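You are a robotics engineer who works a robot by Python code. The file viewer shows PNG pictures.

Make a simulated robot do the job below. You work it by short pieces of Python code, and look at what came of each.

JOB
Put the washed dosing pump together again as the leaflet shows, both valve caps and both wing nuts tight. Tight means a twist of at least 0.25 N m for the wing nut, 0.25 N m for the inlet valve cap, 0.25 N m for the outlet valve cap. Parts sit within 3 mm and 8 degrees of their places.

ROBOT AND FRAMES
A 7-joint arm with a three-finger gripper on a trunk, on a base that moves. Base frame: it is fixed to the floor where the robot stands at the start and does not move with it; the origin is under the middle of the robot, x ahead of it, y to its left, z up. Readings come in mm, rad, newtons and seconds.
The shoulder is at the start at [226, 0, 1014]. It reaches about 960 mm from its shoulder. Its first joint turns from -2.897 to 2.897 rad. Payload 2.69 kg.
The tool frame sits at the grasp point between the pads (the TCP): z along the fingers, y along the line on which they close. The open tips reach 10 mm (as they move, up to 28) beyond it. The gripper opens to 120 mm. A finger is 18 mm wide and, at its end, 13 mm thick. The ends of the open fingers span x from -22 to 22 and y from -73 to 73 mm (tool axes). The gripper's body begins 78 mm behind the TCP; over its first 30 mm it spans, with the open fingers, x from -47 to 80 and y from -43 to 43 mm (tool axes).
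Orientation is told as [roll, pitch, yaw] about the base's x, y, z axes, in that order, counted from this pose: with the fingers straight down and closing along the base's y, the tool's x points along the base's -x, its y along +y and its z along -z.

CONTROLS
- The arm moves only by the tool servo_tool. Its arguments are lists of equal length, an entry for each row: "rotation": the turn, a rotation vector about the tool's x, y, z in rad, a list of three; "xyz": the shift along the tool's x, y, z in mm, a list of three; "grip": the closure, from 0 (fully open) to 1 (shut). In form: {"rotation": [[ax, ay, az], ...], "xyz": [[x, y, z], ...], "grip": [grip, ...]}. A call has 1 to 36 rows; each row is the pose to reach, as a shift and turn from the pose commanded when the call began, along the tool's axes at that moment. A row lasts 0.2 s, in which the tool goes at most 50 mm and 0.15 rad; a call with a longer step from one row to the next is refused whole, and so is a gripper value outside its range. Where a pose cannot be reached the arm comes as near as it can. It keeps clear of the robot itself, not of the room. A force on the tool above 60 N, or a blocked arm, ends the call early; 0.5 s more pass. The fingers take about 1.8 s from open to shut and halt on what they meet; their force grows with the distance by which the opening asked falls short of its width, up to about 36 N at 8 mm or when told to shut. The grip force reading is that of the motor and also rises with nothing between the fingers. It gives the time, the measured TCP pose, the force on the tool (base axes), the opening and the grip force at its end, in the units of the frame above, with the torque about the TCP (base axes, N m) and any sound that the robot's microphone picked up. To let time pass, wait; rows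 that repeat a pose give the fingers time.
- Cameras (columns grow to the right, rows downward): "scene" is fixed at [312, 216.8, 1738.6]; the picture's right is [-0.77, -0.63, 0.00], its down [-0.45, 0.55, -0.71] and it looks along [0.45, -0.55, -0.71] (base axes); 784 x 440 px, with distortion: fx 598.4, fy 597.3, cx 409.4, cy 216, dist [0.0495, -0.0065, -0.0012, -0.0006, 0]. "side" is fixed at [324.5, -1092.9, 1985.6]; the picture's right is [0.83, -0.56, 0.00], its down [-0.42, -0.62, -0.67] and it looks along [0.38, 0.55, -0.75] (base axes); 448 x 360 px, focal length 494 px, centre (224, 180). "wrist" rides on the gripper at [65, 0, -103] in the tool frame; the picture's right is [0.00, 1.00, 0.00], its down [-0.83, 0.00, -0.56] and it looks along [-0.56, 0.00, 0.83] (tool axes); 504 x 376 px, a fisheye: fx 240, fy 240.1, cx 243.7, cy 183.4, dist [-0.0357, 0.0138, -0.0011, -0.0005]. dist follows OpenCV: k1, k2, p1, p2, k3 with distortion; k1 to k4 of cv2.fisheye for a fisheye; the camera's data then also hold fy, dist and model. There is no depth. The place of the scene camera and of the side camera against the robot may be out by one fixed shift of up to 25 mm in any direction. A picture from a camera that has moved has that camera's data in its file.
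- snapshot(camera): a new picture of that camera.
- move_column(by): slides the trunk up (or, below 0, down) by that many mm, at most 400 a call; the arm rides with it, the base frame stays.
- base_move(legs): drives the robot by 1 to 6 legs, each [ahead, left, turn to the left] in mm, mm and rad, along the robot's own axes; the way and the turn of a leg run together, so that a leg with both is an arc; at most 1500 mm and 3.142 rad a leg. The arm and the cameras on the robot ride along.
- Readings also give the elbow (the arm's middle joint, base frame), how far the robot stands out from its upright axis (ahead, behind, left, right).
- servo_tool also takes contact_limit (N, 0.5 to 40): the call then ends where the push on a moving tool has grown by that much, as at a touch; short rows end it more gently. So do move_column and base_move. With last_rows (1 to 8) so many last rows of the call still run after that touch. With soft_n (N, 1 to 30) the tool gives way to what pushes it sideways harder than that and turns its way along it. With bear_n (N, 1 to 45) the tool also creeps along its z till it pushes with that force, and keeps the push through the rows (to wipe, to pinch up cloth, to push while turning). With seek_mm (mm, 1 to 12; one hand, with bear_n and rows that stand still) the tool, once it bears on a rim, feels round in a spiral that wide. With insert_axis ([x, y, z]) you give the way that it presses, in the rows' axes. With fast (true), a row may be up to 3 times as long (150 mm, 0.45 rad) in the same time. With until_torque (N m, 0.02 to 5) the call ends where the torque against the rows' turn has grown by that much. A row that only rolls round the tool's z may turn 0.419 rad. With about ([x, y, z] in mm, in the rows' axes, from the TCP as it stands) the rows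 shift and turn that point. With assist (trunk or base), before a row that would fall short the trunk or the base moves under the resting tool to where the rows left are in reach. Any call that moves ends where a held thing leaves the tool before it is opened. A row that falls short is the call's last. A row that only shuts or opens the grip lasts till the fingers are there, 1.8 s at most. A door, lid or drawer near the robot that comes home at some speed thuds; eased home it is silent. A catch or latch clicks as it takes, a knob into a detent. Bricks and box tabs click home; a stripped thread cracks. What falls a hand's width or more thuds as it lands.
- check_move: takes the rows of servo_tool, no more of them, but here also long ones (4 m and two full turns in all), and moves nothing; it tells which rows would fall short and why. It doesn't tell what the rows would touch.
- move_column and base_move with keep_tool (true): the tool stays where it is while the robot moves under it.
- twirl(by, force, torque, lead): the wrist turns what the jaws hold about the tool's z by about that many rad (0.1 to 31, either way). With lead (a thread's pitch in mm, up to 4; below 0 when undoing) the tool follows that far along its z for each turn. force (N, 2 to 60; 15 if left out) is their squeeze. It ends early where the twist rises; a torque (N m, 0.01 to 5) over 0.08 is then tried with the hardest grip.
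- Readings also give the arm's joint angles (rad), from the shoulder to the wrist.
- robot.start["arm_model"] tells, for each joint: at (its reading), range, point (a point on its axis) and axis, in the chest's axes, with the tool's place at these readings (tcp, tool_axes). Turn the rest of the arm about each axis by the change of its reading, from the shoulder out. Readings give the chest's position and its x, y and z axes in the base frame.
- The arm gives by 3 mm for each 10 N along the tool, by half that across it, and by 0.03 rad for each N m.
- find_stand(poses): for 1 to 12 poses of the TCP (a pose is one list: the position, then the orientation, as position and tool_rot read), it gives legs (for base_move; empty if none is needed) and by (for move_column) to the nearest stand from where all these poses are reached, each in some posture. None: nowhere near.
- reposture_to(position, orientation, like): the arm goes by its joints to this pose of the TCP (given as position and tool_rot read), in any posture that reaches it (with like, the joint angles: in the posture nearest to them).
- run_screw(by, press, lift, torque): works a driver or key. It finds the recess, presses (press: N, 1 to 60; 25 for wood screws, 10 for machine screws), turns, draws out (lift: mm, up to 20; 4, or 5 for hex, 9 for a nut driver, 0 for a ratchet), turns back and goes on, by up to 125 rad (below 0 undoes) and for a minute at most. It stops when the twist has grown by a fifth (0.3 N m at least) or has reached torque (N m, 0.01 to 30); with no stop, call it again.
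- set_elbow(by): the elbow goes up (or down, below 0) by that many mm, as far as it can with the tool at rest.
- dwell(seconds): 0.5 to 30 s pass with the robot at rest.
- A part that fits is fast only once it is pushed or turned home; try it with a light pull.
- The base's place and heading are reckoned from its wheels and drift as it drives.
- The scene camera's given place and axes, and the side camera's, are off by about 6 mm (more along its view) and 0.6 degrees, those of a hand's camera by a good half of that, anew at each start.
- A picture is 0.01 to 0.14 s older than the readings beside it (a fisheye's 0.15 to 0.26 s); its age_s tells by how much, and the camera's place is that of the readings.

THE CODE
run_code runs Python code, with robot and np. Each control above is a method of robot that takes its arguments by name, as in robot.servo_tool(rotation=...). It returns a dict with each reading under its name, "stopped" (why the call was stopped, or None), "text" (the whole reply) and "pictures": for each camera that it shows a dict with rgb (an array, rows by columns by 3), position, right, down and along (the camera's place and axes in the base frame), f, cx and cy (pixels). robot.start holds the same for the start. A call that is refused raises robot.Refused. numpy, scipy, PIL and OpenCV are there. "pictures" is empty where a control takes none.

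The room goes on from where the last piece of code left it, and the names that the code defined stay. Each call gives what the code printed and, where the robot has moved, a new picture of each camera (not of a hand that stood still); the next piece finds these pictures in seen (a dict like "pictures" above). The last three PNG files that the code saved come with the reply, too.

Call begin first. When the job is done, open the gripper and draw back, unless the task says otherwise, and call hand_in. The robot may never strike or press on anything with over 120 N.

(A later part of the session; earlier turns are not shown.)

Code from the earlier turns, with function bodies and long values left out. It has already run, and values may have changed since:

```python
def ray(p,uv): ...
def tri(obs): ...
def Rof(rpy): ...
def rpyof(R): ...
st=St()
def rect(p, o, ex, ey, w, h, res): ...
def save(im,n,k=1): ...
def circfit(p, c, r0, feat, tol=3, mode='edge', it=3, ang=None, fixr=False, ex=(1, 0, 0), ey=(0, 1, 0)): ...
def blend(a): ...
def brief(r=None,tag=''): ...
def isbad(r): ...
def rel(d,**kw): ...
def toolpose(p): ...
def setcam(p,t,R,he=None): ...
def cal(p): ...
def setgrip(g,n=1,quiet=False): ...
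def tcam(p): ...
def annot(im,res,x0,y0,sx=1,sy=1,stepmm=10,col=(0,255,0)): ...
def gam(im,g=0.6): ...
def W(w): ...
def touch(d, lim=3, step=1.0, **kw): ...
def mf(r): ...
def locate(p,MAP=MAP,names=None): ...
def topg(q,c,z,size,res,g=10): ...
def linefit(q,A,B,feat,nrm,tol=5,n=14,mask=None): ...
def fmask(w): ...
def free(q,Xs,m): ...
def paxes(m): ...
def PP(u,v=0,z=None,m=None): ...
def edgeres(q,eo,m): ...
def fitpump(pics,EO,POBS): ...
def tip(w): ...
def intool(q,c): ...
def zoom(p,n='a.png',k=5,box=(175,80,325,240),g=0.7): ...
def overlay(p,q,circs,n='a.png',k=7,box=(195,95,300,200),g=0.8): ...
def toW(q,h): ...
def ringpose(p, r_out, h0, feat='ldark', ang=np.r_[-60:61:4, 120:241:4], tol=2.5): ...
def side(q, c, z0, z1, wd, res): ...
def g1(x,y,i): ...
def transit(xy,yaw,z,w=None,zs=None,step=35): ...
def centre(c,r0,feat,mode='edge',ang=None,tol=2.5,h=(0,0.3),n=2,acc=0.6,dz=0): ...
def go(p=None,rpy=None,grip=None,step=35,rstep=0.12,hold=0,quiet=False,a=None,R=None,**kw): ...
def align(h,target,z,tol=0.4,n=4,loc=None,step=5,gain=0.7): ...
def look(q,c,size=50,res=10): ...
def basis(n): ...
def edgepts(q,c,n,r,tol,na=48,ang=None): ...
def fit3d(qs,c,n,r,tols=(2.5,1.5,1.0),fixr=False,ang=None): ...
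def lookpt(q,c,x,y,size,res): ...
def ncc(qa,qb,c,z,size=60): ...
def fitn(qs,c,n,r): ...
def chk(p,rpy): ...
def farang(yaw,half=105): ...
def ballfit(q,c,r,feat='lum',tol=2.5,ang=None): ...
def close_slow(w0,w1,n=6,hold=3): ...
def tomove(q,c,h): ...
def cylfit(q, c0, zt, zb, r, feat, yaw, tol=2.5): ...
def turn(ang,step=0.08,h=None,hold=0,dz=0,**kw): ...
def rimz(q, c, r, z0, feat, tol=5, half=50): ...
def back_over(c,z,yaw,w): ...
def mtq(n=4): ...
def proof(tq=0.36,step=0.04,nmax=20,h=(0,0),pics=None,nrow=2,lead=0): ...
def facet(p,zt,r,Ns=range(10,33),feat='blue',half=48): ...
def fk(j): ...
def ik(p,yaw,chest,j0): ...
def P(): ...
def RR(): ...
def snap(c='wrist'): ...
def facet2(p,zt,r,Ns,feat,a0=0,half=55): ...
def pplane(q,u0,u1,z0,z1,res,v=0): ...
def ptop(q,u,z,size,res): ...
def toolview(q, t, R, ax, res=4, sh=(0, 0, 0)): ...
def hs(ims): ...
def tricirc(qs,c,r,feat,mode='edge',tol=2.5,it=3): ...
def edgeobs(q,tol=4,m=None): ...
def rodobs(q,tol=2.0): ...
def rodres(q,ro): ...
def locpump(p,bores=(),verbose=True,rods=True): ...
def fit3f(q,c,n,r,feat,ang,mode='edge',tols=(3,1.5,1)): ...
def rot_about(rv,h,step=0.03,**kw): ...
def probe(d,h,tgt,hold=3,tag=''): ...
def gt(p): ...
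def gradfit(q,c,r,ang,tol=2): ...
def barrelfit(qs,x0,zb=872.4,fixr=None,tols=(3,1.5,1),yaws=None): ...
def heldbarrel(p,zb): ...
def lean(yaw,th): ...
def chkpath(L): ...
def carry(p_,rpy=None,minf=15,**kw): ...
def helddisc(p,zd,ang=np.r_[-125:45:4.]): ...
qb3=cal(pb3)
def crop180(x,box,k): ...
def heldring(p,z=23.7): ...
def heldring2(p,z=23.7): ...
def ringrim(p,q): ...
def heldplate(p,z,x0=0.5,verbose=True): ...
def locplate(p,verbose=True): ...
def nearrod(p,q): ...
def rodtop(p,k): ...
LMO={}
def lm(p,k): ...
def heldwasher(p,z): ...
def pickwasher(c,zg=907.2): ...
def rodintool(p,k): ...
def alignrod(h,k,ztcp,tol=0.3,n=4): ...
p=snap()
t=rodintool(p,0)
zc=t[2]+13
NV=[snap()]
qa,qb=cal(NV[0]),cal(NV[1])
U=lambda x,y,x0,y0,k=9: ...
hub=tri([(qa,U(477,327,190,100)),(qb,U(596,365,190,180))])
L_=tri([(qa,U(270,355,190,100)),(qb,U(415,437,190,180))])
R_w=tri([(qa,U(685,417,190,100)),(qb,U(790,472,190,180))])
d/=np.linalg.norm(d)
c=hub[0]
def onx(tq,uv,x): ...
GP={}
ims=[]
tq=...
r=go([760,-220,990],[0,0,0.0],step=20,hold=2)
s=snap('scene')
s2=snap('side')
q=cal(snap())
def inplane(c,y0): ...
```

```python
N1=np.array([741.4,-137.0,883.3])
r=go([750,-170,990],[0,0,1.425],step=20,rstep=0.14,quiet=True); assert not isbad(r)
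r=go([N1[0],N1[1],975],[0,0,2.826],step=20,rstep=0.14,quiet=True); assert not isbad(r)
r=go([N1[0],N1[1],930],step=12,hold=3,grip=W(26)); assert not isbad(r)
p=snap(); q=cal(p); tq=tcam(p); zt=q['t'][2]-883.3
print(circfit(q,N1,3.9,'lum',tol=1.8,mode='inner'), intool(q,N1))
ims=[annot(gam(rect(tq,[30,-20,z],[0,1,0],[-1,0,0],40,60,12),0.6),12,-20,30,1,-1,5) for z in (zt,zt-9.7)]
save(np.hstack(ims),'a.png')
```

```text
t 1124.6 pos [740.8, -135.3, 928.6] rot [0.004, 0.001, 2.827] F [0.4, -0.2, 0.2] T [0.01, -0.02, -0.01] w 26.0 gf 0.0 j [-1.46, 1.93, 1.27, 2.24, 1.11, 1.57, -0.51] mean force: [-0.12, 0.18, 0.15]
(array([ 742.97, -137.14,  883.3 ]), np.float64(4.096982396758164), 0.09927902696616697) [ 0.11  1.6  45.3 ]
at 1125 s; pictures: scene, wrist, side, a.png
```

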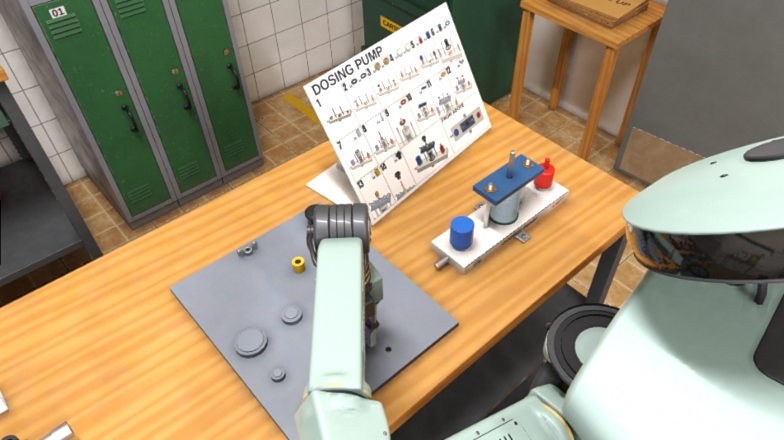

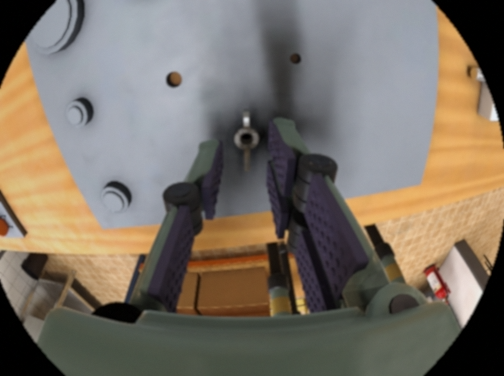

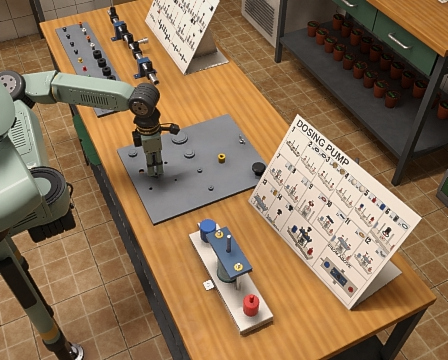

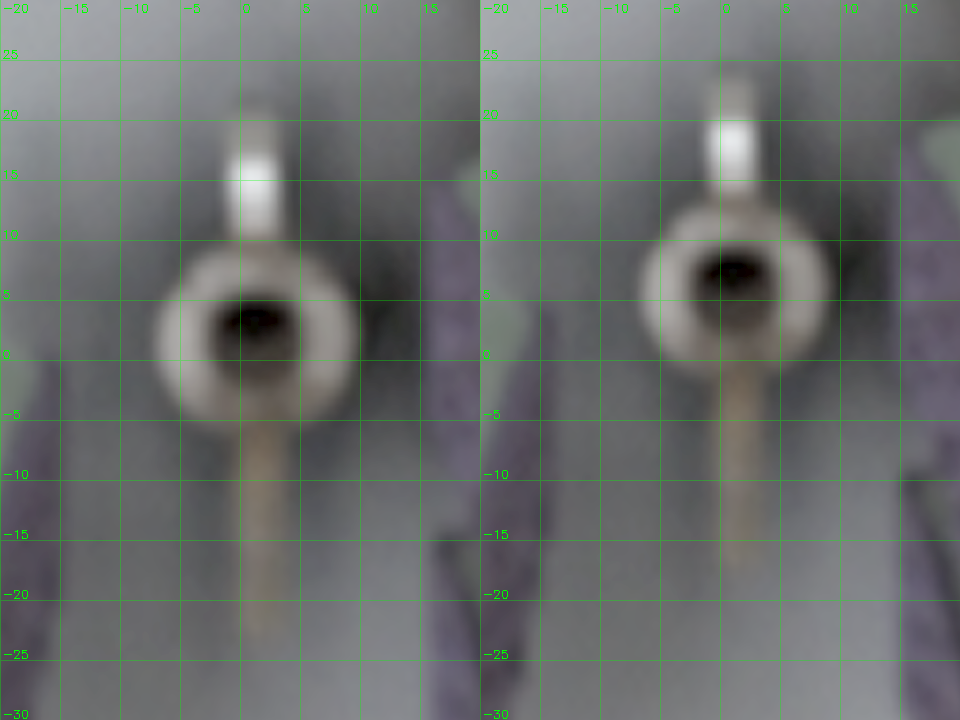

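```python
def nutintool(p,z,c0=(0.7,1.1),verbose=True):
    tq=tcam(p); a=circfit(tq,[c0[0],c0[1],z],4.0,'lum',tol=1.6,mode='inner',ang=np.r_[-125:126:5.])
    if verbose: print('  nut bore in tool',a[0].round(2),round(a[1],2),round(a[2],2))
    return a[0]
def nutpic(p,z,n='a.png'):
    tq=tcam(p); save(np.hstack([annot(gam(rect(tq,[30,-20,zz],[0,1,0],[-1,0,0],40,60,12),0.6),12,-20,30,1,-1,5) for zz in (z,z-9.7)]),n)
def picknut():
    p=snap(); q=cal(p); t=nutintool(p,q['t'][2]-883.3,c0=(1.2,1.2))
    d=q['Rt']@np.array([t[0]-0.6,t[1]-1.05,0]); d[2]=0
    r=go(np.r_[(st.cp+d)[:2],912],step=6,a=0,quiet=True)
    r=touch([0,0,902.6-st.cp[2]],lim=3,step=2,hold=3); assert not isbad(r)
    for i in range(2):
        p=snap(); q=cal(p); zn=q['t'][2]-883.3; t=nutintool(p,zn); d=np.array([t[0]-0.6,t[1]-1.05,0])
        if np.linalg.norm(d)<0.9 or i==1: break
        rel(q['Rt']@d*0.7,hold=2,a=0,quiet=True)
    setgrip(W(19)); r=setgrip(W(4),n=2); assert r['gripper_force']>15
    p=snap(); nutintool(p,zn)
    r=rel([0,0,12],step=3,hold=2)
    p=snap(); h=nutintool(p,zn); nutpic(p,zn); return h
hN=picknut()
```

```text
nut bore in tool [ 1.48  1.25 45.29] 4.16 0.01
 t 1127.4 pos [741.7, -135.2, 901.6] rot [0.004, 0.001, 2.827] F [0.1, -0.6, -0.2] T [0.03, -0.02, 0.02] w 26.0 gf 0.1 j [-1.45, 1.91, 1.34, 2.26, 1.17, 1.52, -0.53] mean force: [-0.03, 0.11, -0.03]
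  nut bore in tool [-0.09  0.78 18.96] 4.23 0.1
 t 1128.0 pos [741.7, -135.2, 901.6] rot [0.004, 0.001, 2.827] F [-0.9, -0.1, 0.1] T [0.0, 0.04, -0.01] w 18.8 gf 0.1 j [-1.45, 1.91, 1.34, 2.26, 1.17, 1.52, -0.53] mean force: [-0.23, -0.15, -0.44]
 t 1129.2 pos [741.7, -135.2, 901.6] rot [0.004, 0.001, 2.827] F [-0.4, 0.0, 0.4] T [0.01, 0.01, -0.03] w 14.4 gf 34.1 j [-1.45, 1.91, 1.34, 2.26, 1.17, 1.52, -0.53] mean force: [0.12, 0.11, 0.03]
  nut bore in tool [-0.13  1.29 18.96] 4.2 0.11
 t 1130.7 pos [741.2, -135.6, 914.9] rot [0.004, 0.001, 2.827] F [0.5, -0.6, 0.4] T [0.02, -0.03, 0.01] w 14.4 gf 34.2 j [-1.46, 1.92, 1.31, 2.25, 1.14, 1.54, -0.52] mean force: [-0.19, 0.3, -0.06]
  nut bore in tool [ 2.62  0.26 18.96] 5.29 0.34
at 1131 s; pictures: scene, wrist, side, a.png
```

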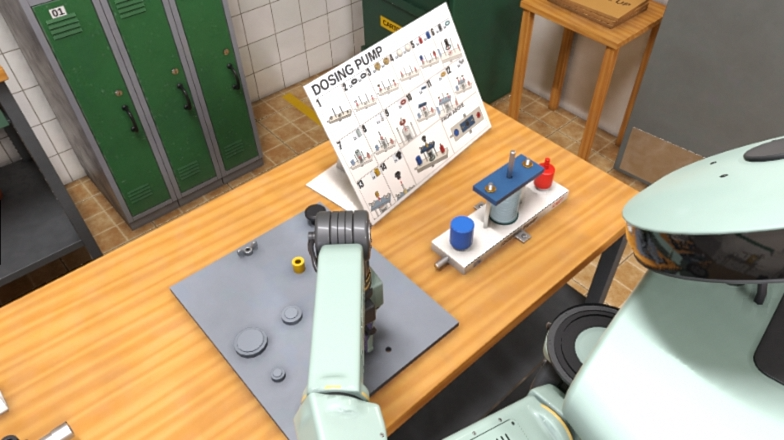

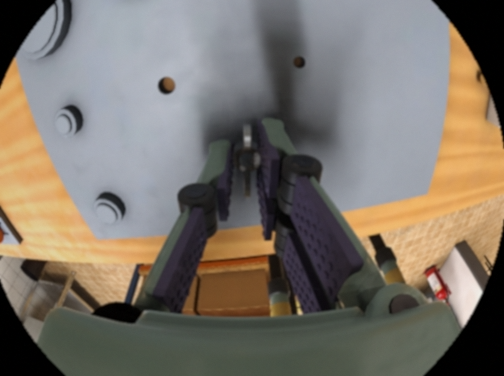

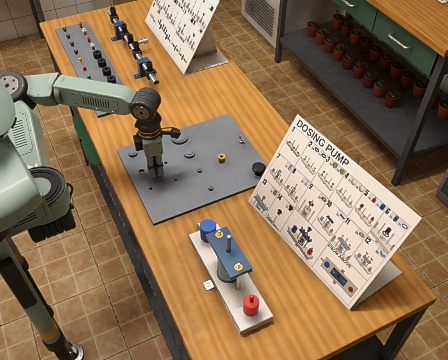

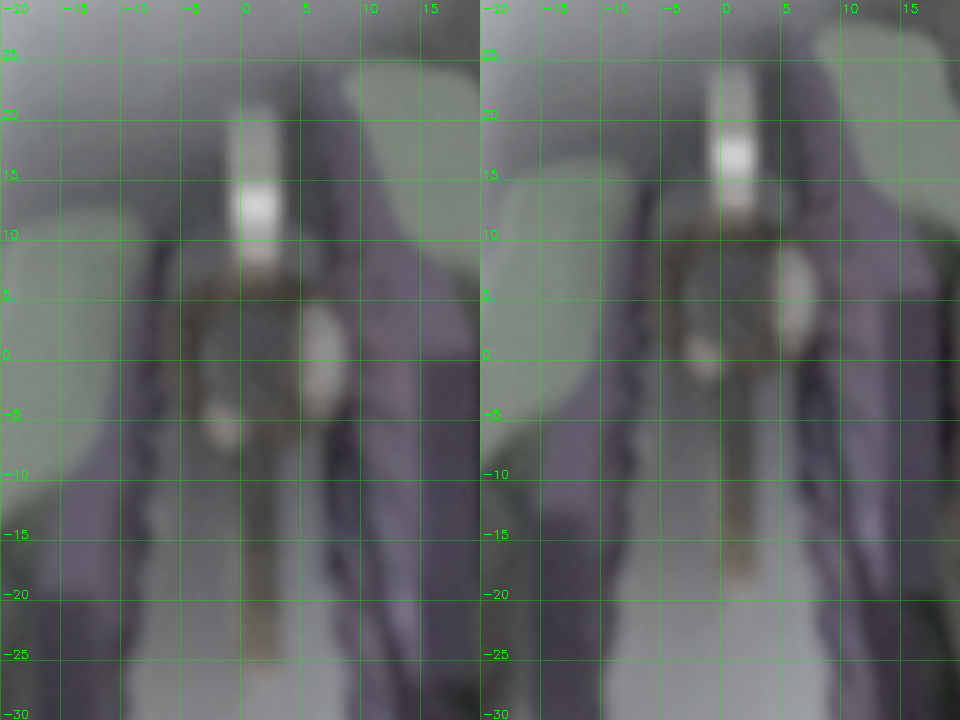

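```python
hN=np.array([0.0,1.3,19.0])
carry([745,-150,960],step=12)
carry([800,-290,985],[0,0,1.425],step=14,rstep=0.12)
carry([825,-400,1010],step=20)
carry(PP(52.5,80,1045),step=20)
carry(PP(52.5,0,1045)-st.cR@np.array([0,1.3,0]),[0,0,1.425],step=12,hold=3)
p,q=alignrod(hN,1,1034,tol=0.35)
nutpic(p,19.0)
s=snap('scene'); save(s['rgb'][110:200,475:565],'b.png',10)
```

```text
t 1131.9 pos [743.6, -149.6, 959.1] rot [0.004, 0.001, 2.827] F [0.4, 0.0, -0.4] T [-0.02, -0.01, -0.01] w 14.4 gf 34.2 j [-1.4, 1.9, 1.19, 2.2, 1.08, 1.66, -0.57]
 t 1134.8 pos [799.6, -289.6, 984.2] rot [0.003, 0.0, 1.422] F [1.1, 0.6, -0.9] T [-0.02, -0.01, 0.05] w 14.4 gf 34.2 j [-0.89, 1.88, 1.2, 1.98, 1.13, 1.77, 0.52]
 t 1136.4 pos [824.8, -399.6, 1010.3] rot [0.002, 0.0, 1.426] F [0.5, 1.5, -0.5] T [-0.02, -0.01, 0.0] w 14.4 gf 34.4 j [-0.56, 1.97, 1.28, 1.75, 1.12, 1.76, 0.43]
 t 1139.1 pos [795.3, -607.7, 1043.2] rot [0.002, 0.0, 1.426] F [0.0, 0.3, -0.6] T [-0.04, 0.0, -0.01] w 14.4 gf 34.3 j [0.04, 2.06, 1.45, 1.32, 1.12, 1.79, 0.28]
 t 1141.1 pos [720.9, -593.3, 1044.8] rot [0.002, 0.001, 1.424] F [-0.2, 1.0, -0.3] T [0.05, -0.01, 0.0] w 14.4 gf 34.3 j [-0.03, 2.05, 1.33, 1.57, 1.07, 1.78, 0.06] mean force: [0.04, 0.35, -0.32]
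  rod - part (tool xy) [0.84 1.18] tcp z 1044.7
  rod - part (tool xy) [0.84 0.35] tcp z 1034.6
  rod - part (tool xy) [-0.29 -0.56] tcp z 1034.7
  rod - part (tool xy) [0.43 0.15] tcp z 1033.9
  rod - part (tool xy) [0.42 0.09] tcp z 1033.9
at 1144 s; pictures: scene, wrist, side, a.png, b.png
```

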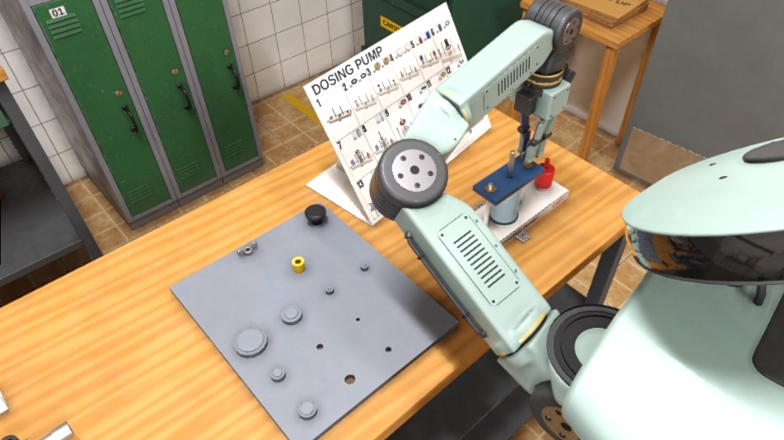

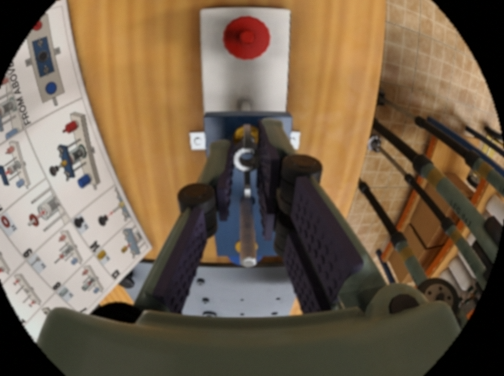

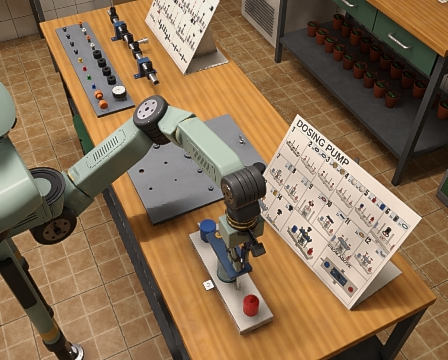

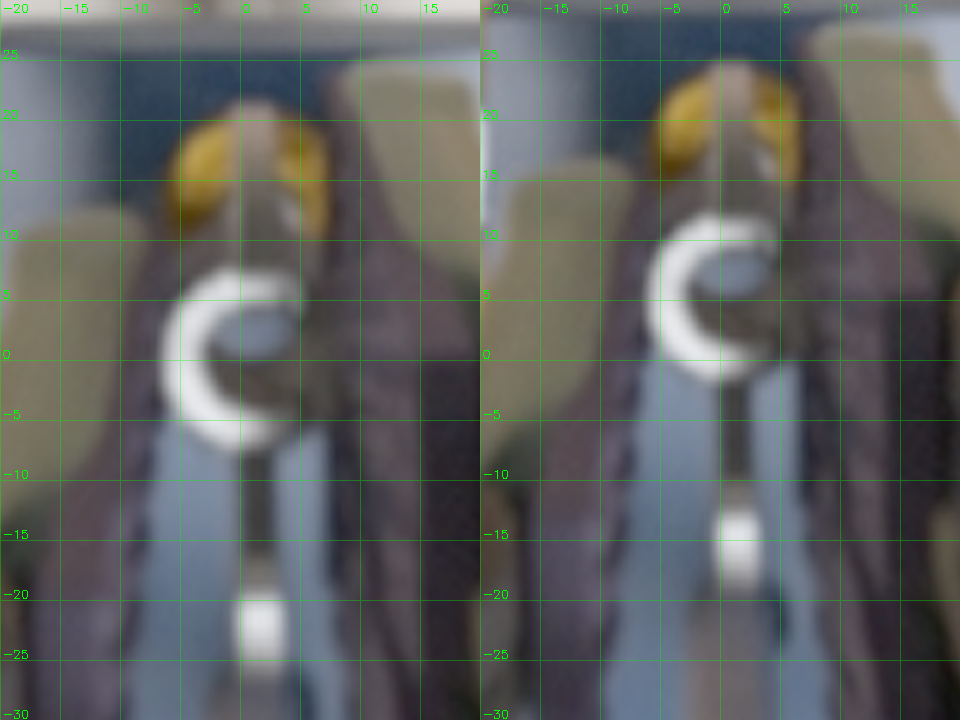

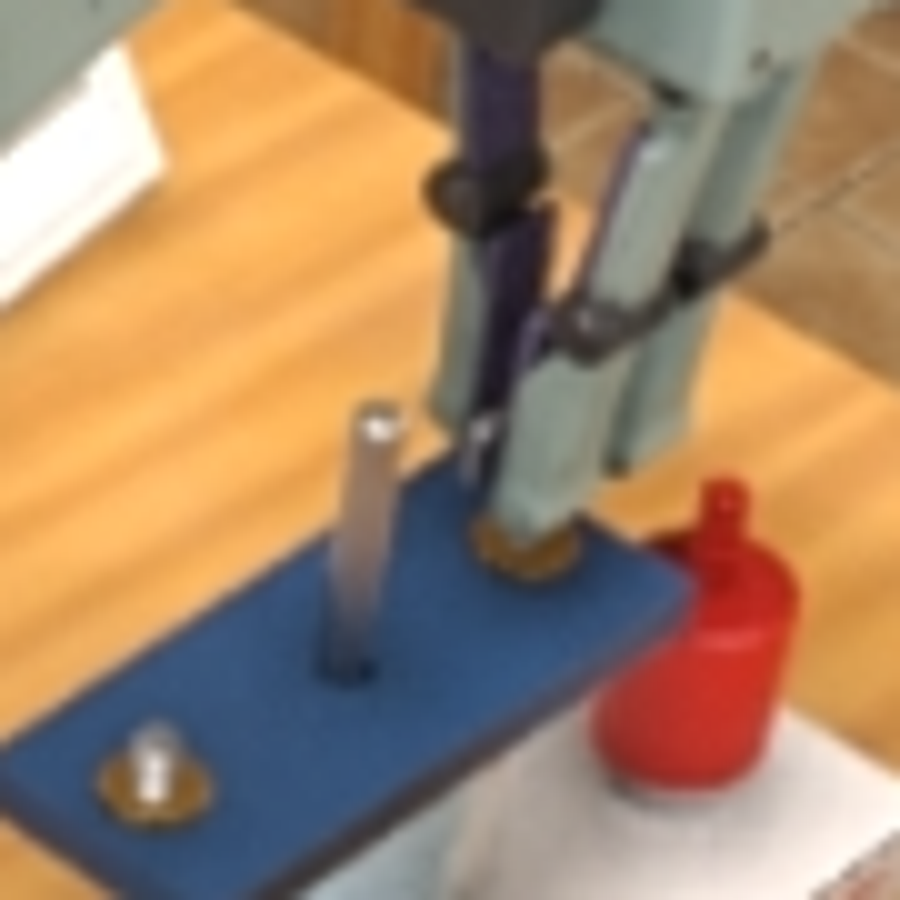

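```python
r=touch(st.cR@np.array([0.3,0,0])+[0,0,-14],lim=2,step=0.6)
p=snap(); q=cal(p); t=rodintool(p,1); print(t,q['t'])
nutpic(p,19.0); print(r['text'][-300:])
```

```text
t 1149.6 pos [718.4, -594.4, 1020.4] rot [0.003, 0.001, 1.423] F [-0.1, 0.6, 0.0] T [0.02, 0.02, 0.01] w 14.4 gf 34.3 j [-0.04, 2.03, 1.35, 1.62, 1.09, 1.75, 0.04] stopped in row 24: the force on the tool changed by as much as was asked; the commanded pose now lies on the row's line, as far along as the tool got
[-0.18  0.53 20.65] [ 719.06 -594.48 1020.62]
tands out: [624.0, 306.0, 306.0, 464.0]
chest position: [304.0, -219.8, 1012.1]
chest axes: [[1.0, 0.0015, 0.0], [-0.0015, 1.0, 0.0], [0.0, 0.0, 1.0]]
stopped in row 24: the force on the tool changed by as much as was asked; the commanded pose now lies on the row's line, as far along as the tool got
at 1150 s; pictures: scene, wrist, side, a.png
```

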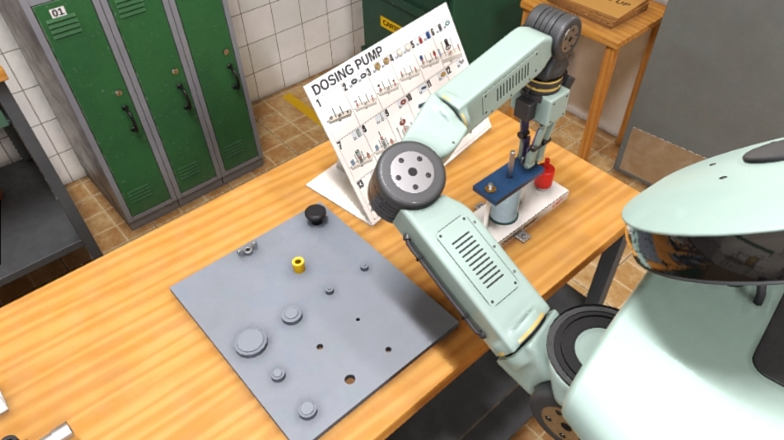

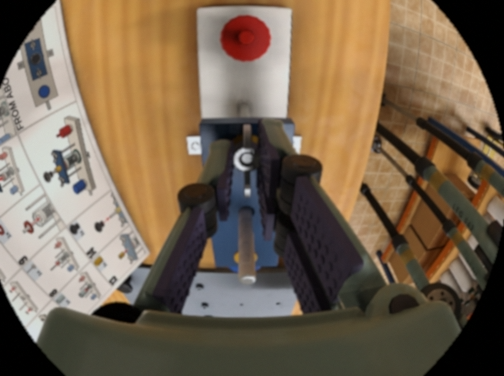

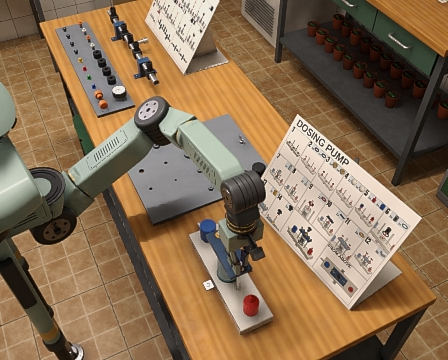

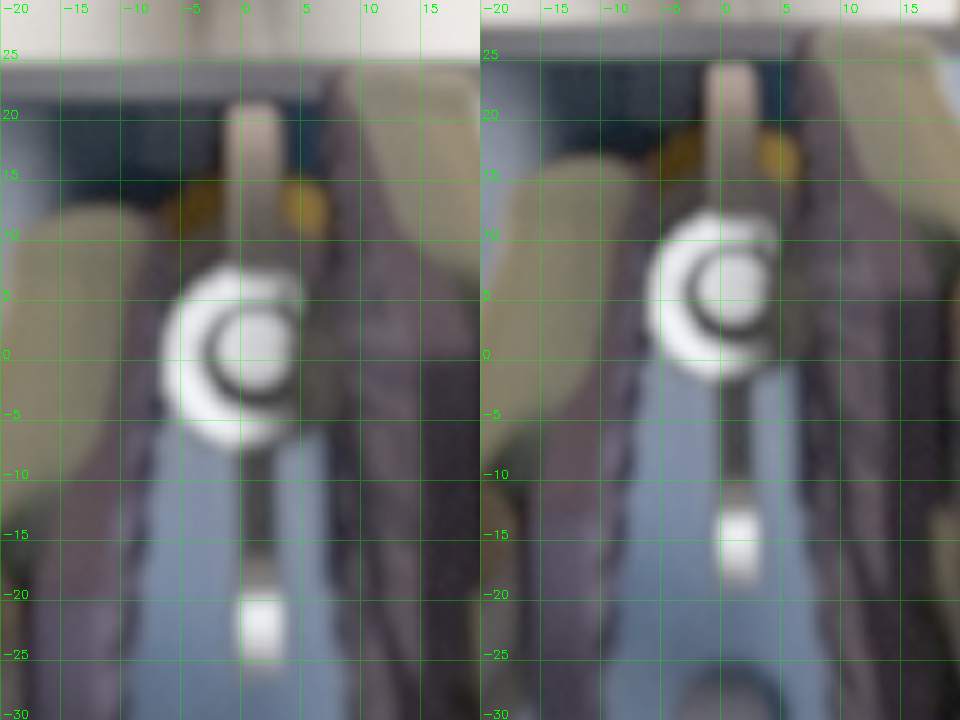

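```python
n=27; ro=[[0,0,2.7*(i+1)/n] for i in range(n)]
print(robot.check_move(rotation=ro,xyz=[[0,0,0]]*n,grip=[st.grip]*n)['text'][:300])
z0=P()[2]; y0=rpyof(RR())[2]
r=turn(1.35,step=0.09,h=(0.1,1.3),bear_n=3,until_torque=0.12)
print(P()[2]-z0)
p=snap(); nutpic(p,19.0)
if not isbad(r):
    r=turn(1.35,step=0.09,h=(0.1,1.3),bear_n=3,until_torque=0.12)
    print(P()[2]-z0)
    p=snap(); nutpic(p,19.0,'b.png')
```

```text
every row is in reach
 t 1153.2 pos [717.1, -594.2, 1021.8] rot [0.004, -0.003, 0.08] F [0.3, 3.7, 2.0] T [0.01, 0.05, 0.01] w 14.4 gf 34.6 j [0.02, 1.88, 1.22, 1.62, 1.23, 1.89, 1.32]
1.3999999999999773
 t 1156.8 pos [716.8, -594.5, 1022.1] rot [0.003, 0.0, -1.273] F [2.8, 1.2, 2.8] T [0.02, -0.02, 0.03] w 14.4 gf 34.1 j [0.06, 1.78, 1.12, 1.62, 1.32, 2.0, 2.63]
1.7000000000000455
at 1157 s; pictures: scene, wrist, side, a.png, b.png
```

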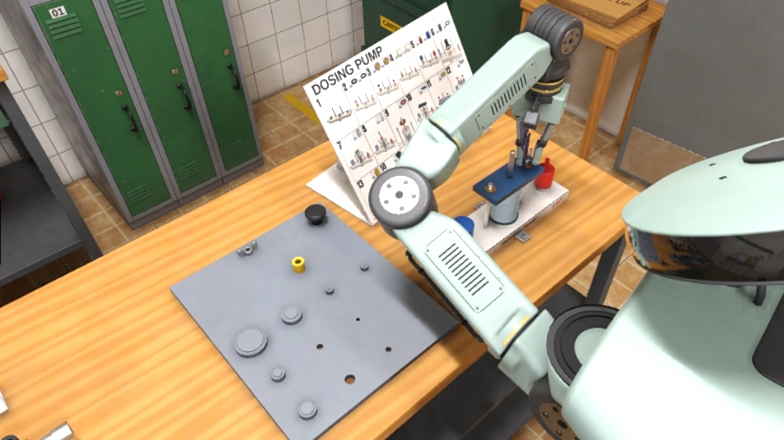

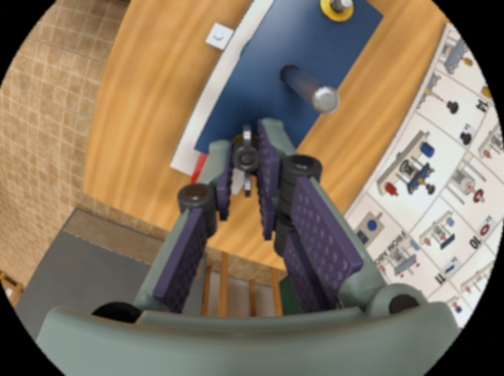

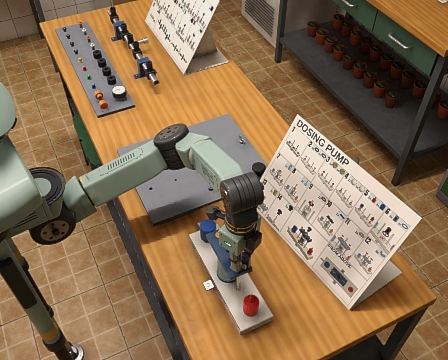

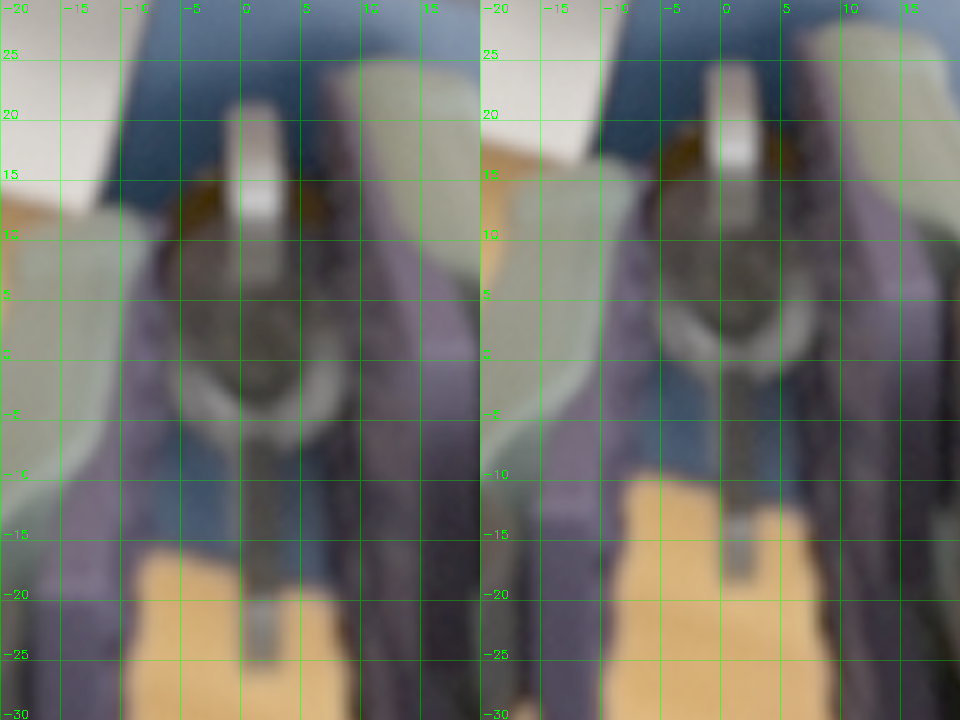

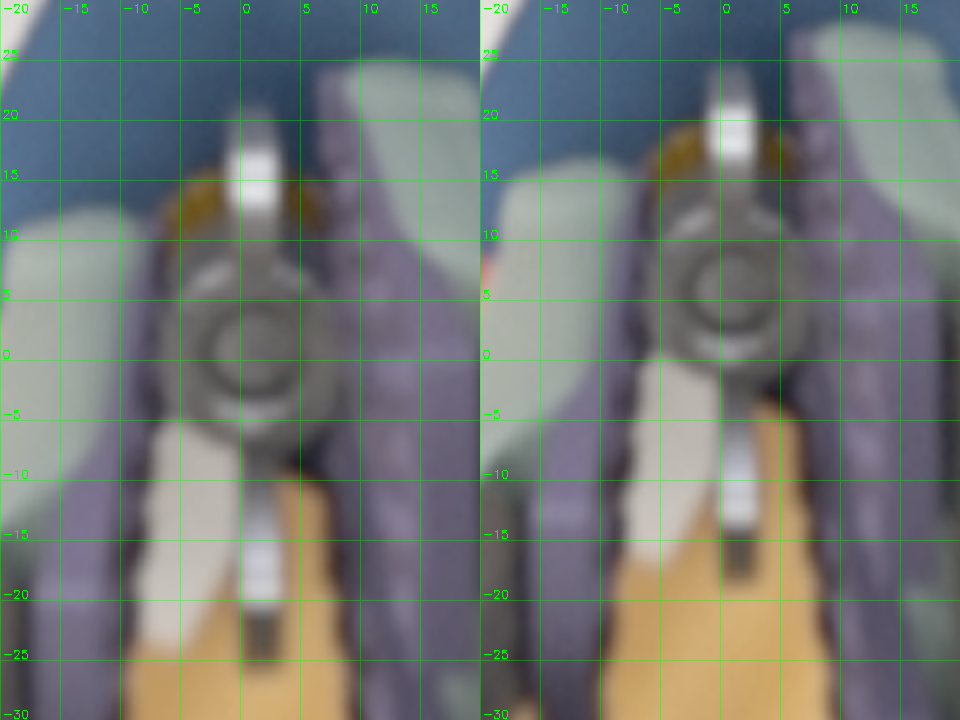

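```python
z0=P()[2]
r=touch([0,0,3],lim=4,step=0.5,hold=2)
print(P()[2]-z0, mf(r))
```

```text
t 1158.5 pos [716.8, -594.5, 1022.1] rot [0.005, 0.001, -1.274] F [1.5, 1.3, -0.3] T [0.0, 0.0, -0.01] w 14.4 gf 34.0 j [0.02, 1.87, 1.21, 1.62, 1.24, 1.9, 2.66] mean force: [1.63, 1.52, -1.1]
0.0 [ 1.63  1.52 -1.1 ]
at 1159 s; pictures: scene, wrist, side
```

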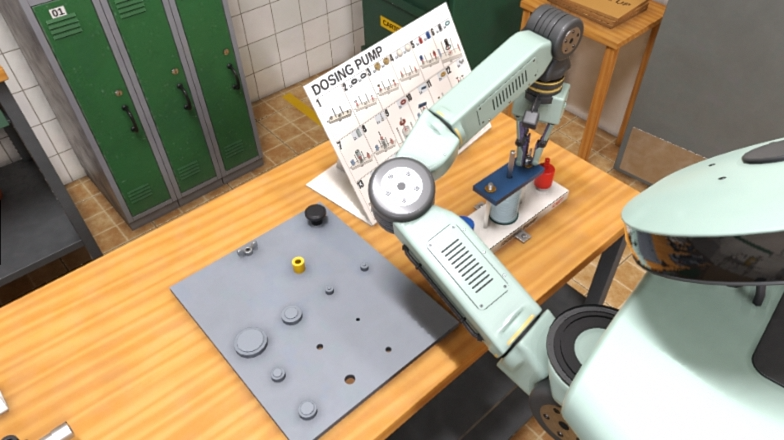

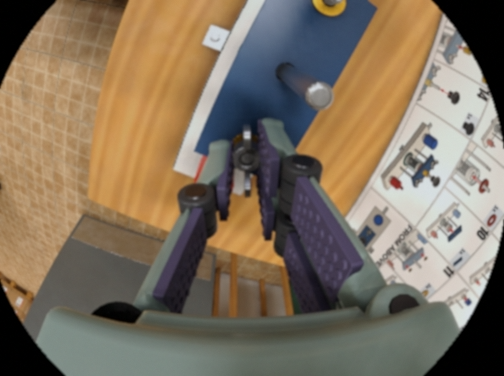

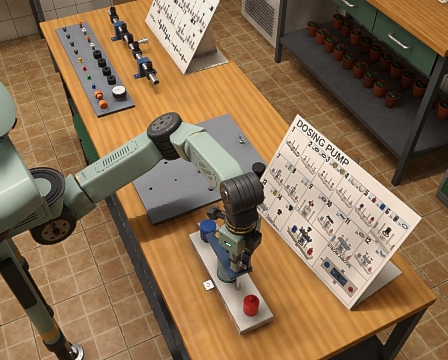

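```python
r=touch([0,0,2],lim=3.5,step=0.5,hold=2)
print(P()[2]-z0, mf(r))
```

```text
t 1160.1 pos [716.7, -594.5, 1022.1] rot [0.005, 0.001, -1.274] F [3.0, 2.2, 0.1] T [0.02, 0.02, 0.01] w 14.4 gf 33.9 j [0.02, 1.87, 1.21, 1.62, 1.24, 1.9, 2.66] stopped in row 5: the force on the tool changed by as much as was asked; the commanded pose now lies on the row's line, as far along as the tool got
0.0 [3.  2.2 0.1]
at 1160 s; pictures: scene, wrist, side
```

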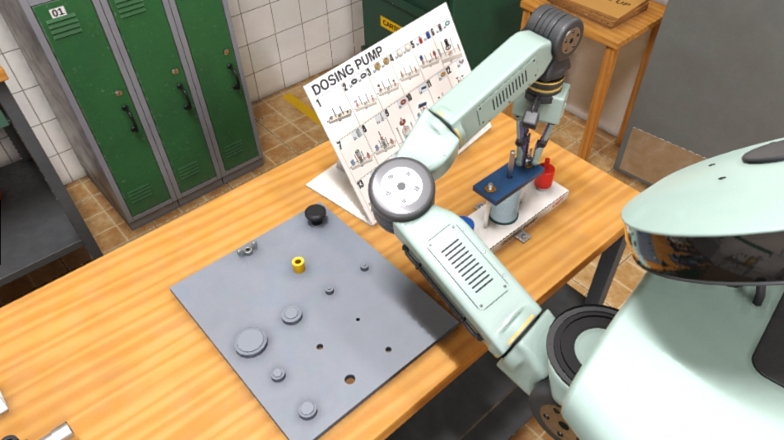

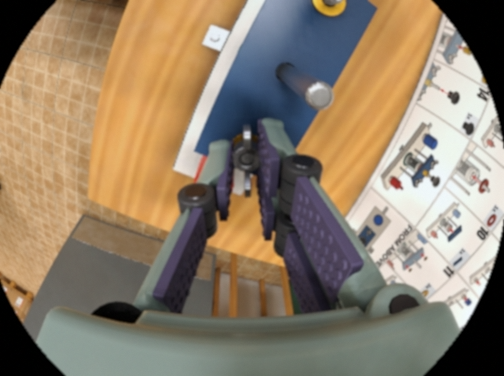

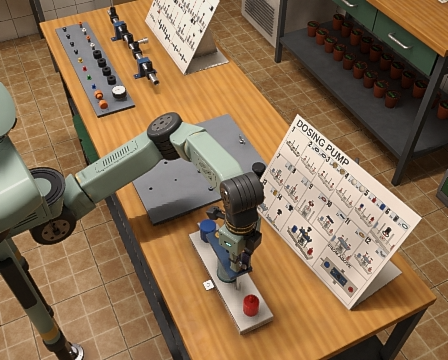

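```python
LMW={k:Rof([0,0,1.429])@LMO[k] for k in (0,1)}
def rodintool(p,k):
    q=cal(p); l=lm(p,k); return l[0]+Rof([0,0,rpyof(q['Rt'])[2]]).T@LMW[k]
def curyaw():
    y=rpyof(RR())[2]; j7=st.last['joint angles'][6]; ref=1.425-(j7-0.07)
    return y+2*np.pi*np.round((ref-y)/(2*np.pi))
def goyaw(p_,yaw,step=10,rstep=0.2,hold=2):
    # turn about the vertical by the long way if need be, in two parts
    y0=curyaw(); p0=st.cp.copy(); n=int(np.ceil(abs(yaw-y0)/2.0))
    for i in range(1,n+1):
        r=go(p0+(np.array(p_)-p0)*i/n,[0,0,y0+(yaw-y0)*i/n],step=step,rstep=0.14,hold=hold if i==n else 0,a=0,quiet=True); assert not isbad(r)
    return r
def backoff(k,NC,back=np.pi):
    zc=P()[2]; y=curyaw()
    setgrip(W(25),n=2,quiet=True); blend(1)
    r=rel([0,0,24],step=6,a=0,quiet=True); assert not isbad(r)
    y2=y+back; tgt=np.r_[NC[:2],zc+24]-Rof([0,0,y2])@np.array([0.1,1.3,0])
    goyaw(tgt,y2,hold=3); brief()
    return zc
NC=np.array([718.2,-594.5]); tot=2.7
zc=backoff(1,NC)
p=snap(); q=cal(p); t=rodintool(p,1); print(t); nutpic(p,q['t'][2]-(zc-19))
s=snap('scene'); save(s['rgb'][110:200,475:565],'b.png',10)
```

```text
t 1168.2 pos [717.2, -594.1, 1045.6] rot [0.0, 0.004, 1.863] F [-0.2, 0.8, -0.7] T [-0.02, 0.0, 0.0] w 25.3 gf 0.0 j [-0.02, 2.04, 1.31, 1.57, 1.09, 1.8, -0.39] mean force: [-0.05, -0.19, 0.18]
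[-0.34 -0.63 46.08]
at 1168 s; pictures: scene, wrist, side, a.png, b.png
```

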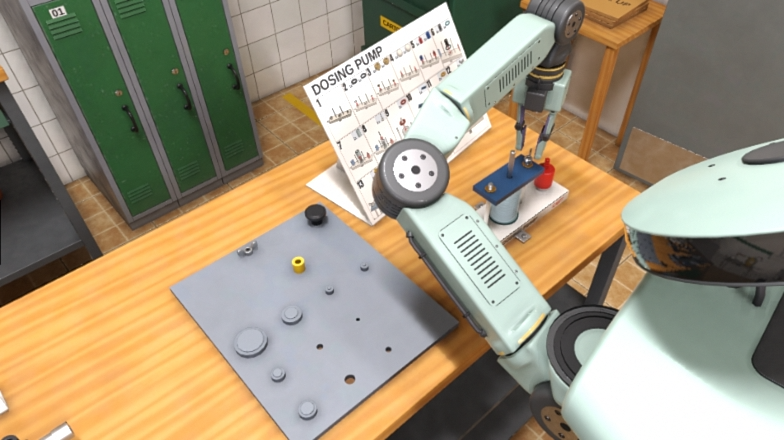

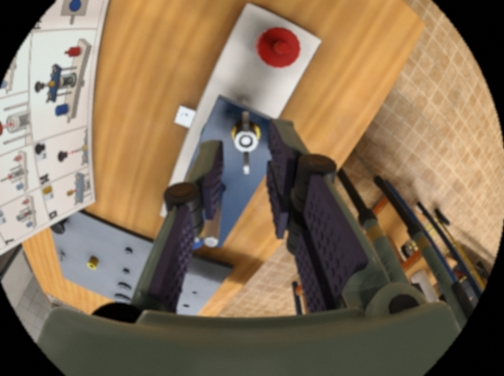

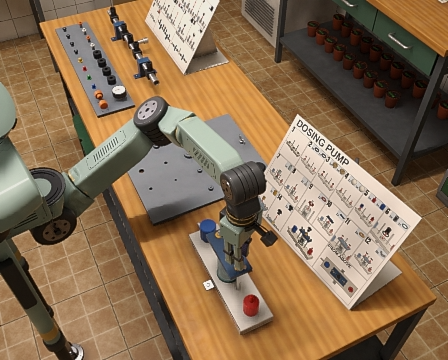

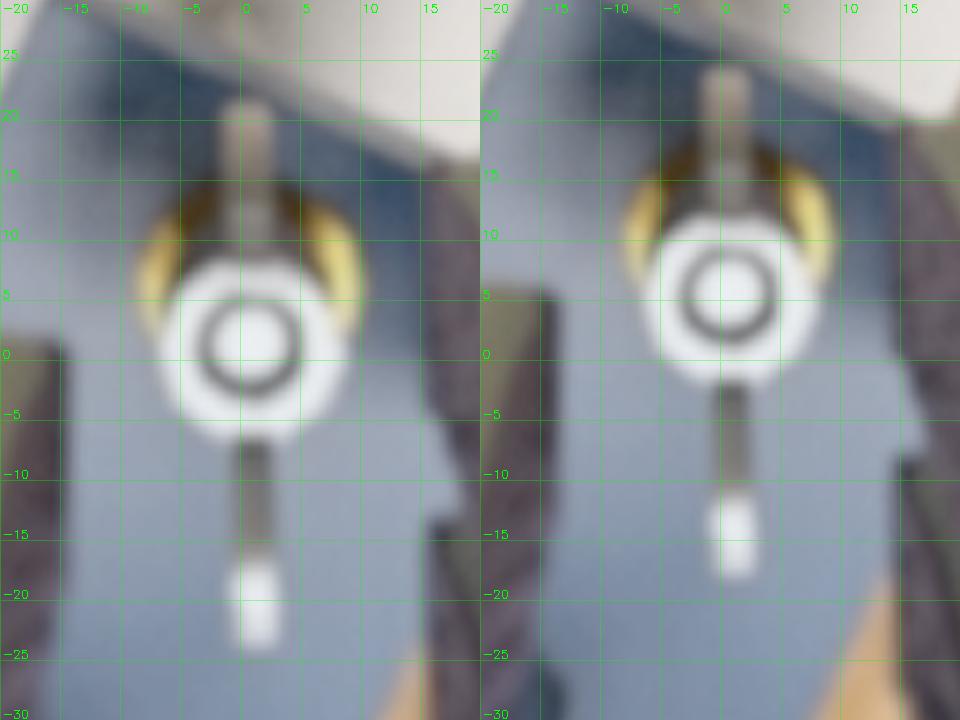

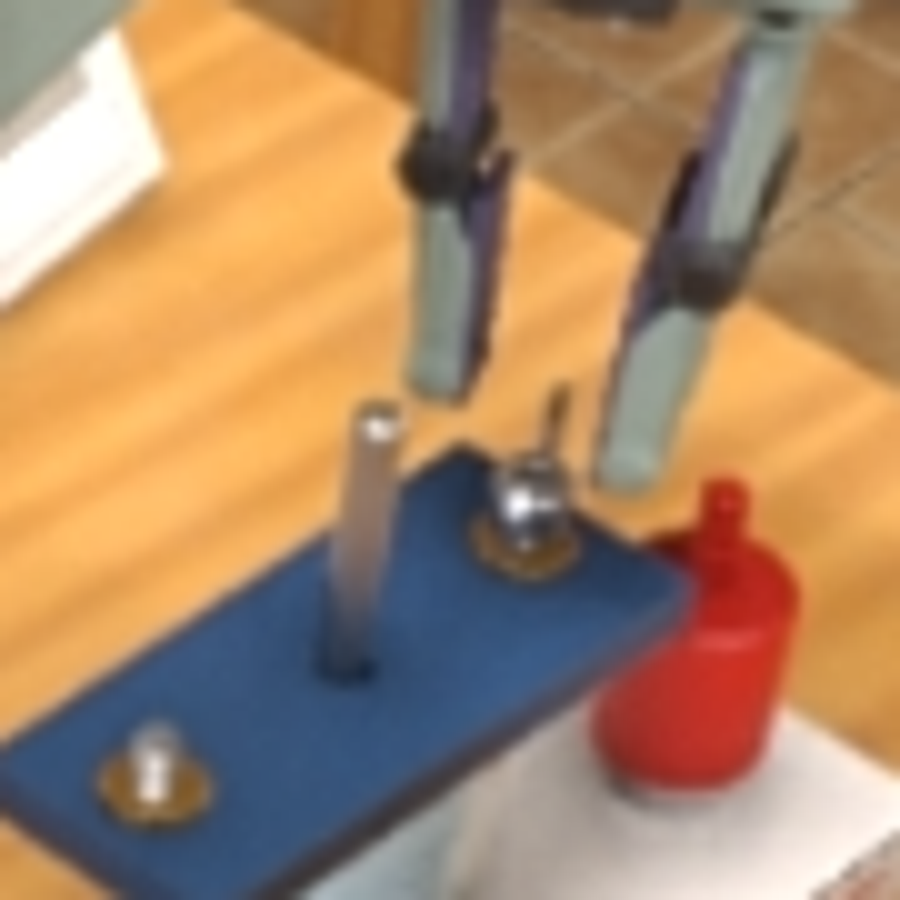

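```python
def nutdark(p,z,c0=(0.5,1.0)):
    tq=tcam(p); a=circfit(tq,[c0[0],c0[1],z],3.7,'dark',tol=1.3,mode='ridge'); return a
def regrip(zc,corr=True):
    p=snap(); q=cal(p); a=nutdark(p,q['t'][2]-(zc-19)); d=np.array([a[0][0]-0.5,a[0][1]-1.3,0]); print('  nut',a[0].round(2),round(a[1],2),round(a[2],2))
    if not corr or abs(a[1]-3.7)>0.7 or a[2]>0.25: d*=0
    assert np.linalg.norm(d)<3
    r=go(np.r_[(st.cp+q['Rt']@d)[:2],zc+8],step=6,a=0,quiet=True,contact_limit=4); assert not isbad(r)
    r=touch([0,0,zc-st.cp[2]],lim=3,step=2,hold=2,quiet=True); assert not isbad(r)
    setgrip(W(18),quiet=True); r=setgrip(W(4),n=2); assert r['gripper_force']>20 and 13<r['gripper_width']<16
    blend(1)
def stroke(ang=np.pi,step=0.09,tq=0.1):
    y0=curyaw(); r=turn(ang,step=step,h=(0.1,1.3),bear_n=3,until_torque=tq); d=y0-curyaw(); print('  turned',round(d,2),'z',P()[2].round(1)); return r,d
for i in range(2):
    regrip(max(zc-0.3,1017.5))
    r,d=stroke(); tot+=d
    if isbad(r): break
    zc=backoff(1,NC)
print(tot)
p=snap(); q=cal(p); nutpic(p,q['t'][2]-(zc-19))
```

```text
nut [ 1.15  0.87 43.09] 3.75 0.0
 t 1172.5 pos [718.1, -595.1, 1022.9] rot [0.001, 0.004, 1.872] F [-1.9, -0.5, 0.1] T [0.0, -0.02, 0.03] w 15.0 gf 31.9 j [-0.03, 2.01, 1.33, 1.62, 1.11, 1.76, -0.42] mean force: [-0.54, -0.28, -0.11]
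 t 1179.9 pos [716.2, -595.0, 1021.8] rot [-0.003, 0.001, -1.27] F [-1.3, 3.5, 2.9] T [0.09, 0.11, 0.04] w 14.4 gf 30.9 j [0.08, 1.74, 1.09, 1.62, 1.35, 2.03, 2.62]
  turned 3.14 z 1021.8
 t 1188.4 pos [719.5, -595.1, 1045.5] rot [-0.002, -0.001, 1.867] F [0.5, -0.5, -0.1] T [0.02, 0.0, 0.02] w 25.1 gf 0.1 j [-0.02, 2.03, 1.31, 1.57, 1.1, 1.81, -0.4] mean force: [0.33, -0.29, 0.07]
  nut [ 0.84  2.09 41.98] 3.77 0.0
 t 1192.6 pos [718.6, -594.0, 1020.9] rot [-0.002, -0.001, 1.867] F [0.3, -0.5, 1.0] T [0.0, 0.0, 0.05] w 14.7 gf 31.2 j [-0.03, 2.0, 1.33, 1.62, 1.12, 1.77, -0.42] mean force: [-0.19, 0.16, 0.13]
 t 1200.1 pos [715.9, -595.1, 1019.4] rot [0.005, -0.001, -1.272] F [0.3, 4.0, 6.0] T [0.11, 0.07, 0.02] w 14.2 gf 30.9 j [0.08, 1.74, 1.09, 1.63, 1.36, 2.03, 2.62]
  turned 3.14 z 1019.4
 t 1208.5 pos [719.1, -594.1, 1041.2] rot [0.001, 0.0, 1.865] F [-0.2, -0.3, -0.5] T [-0.02, 0.0, -0.02] w 24.5 gf 0.0 j [-0.03, 2.05, 1.33, 1.58, 1.08, 1.78, -0.39] mean force: [-0.1, -0.1, 0.04]
8.981000000000002
at 1209 s; pictures: scene, wrist, side, a.png
```

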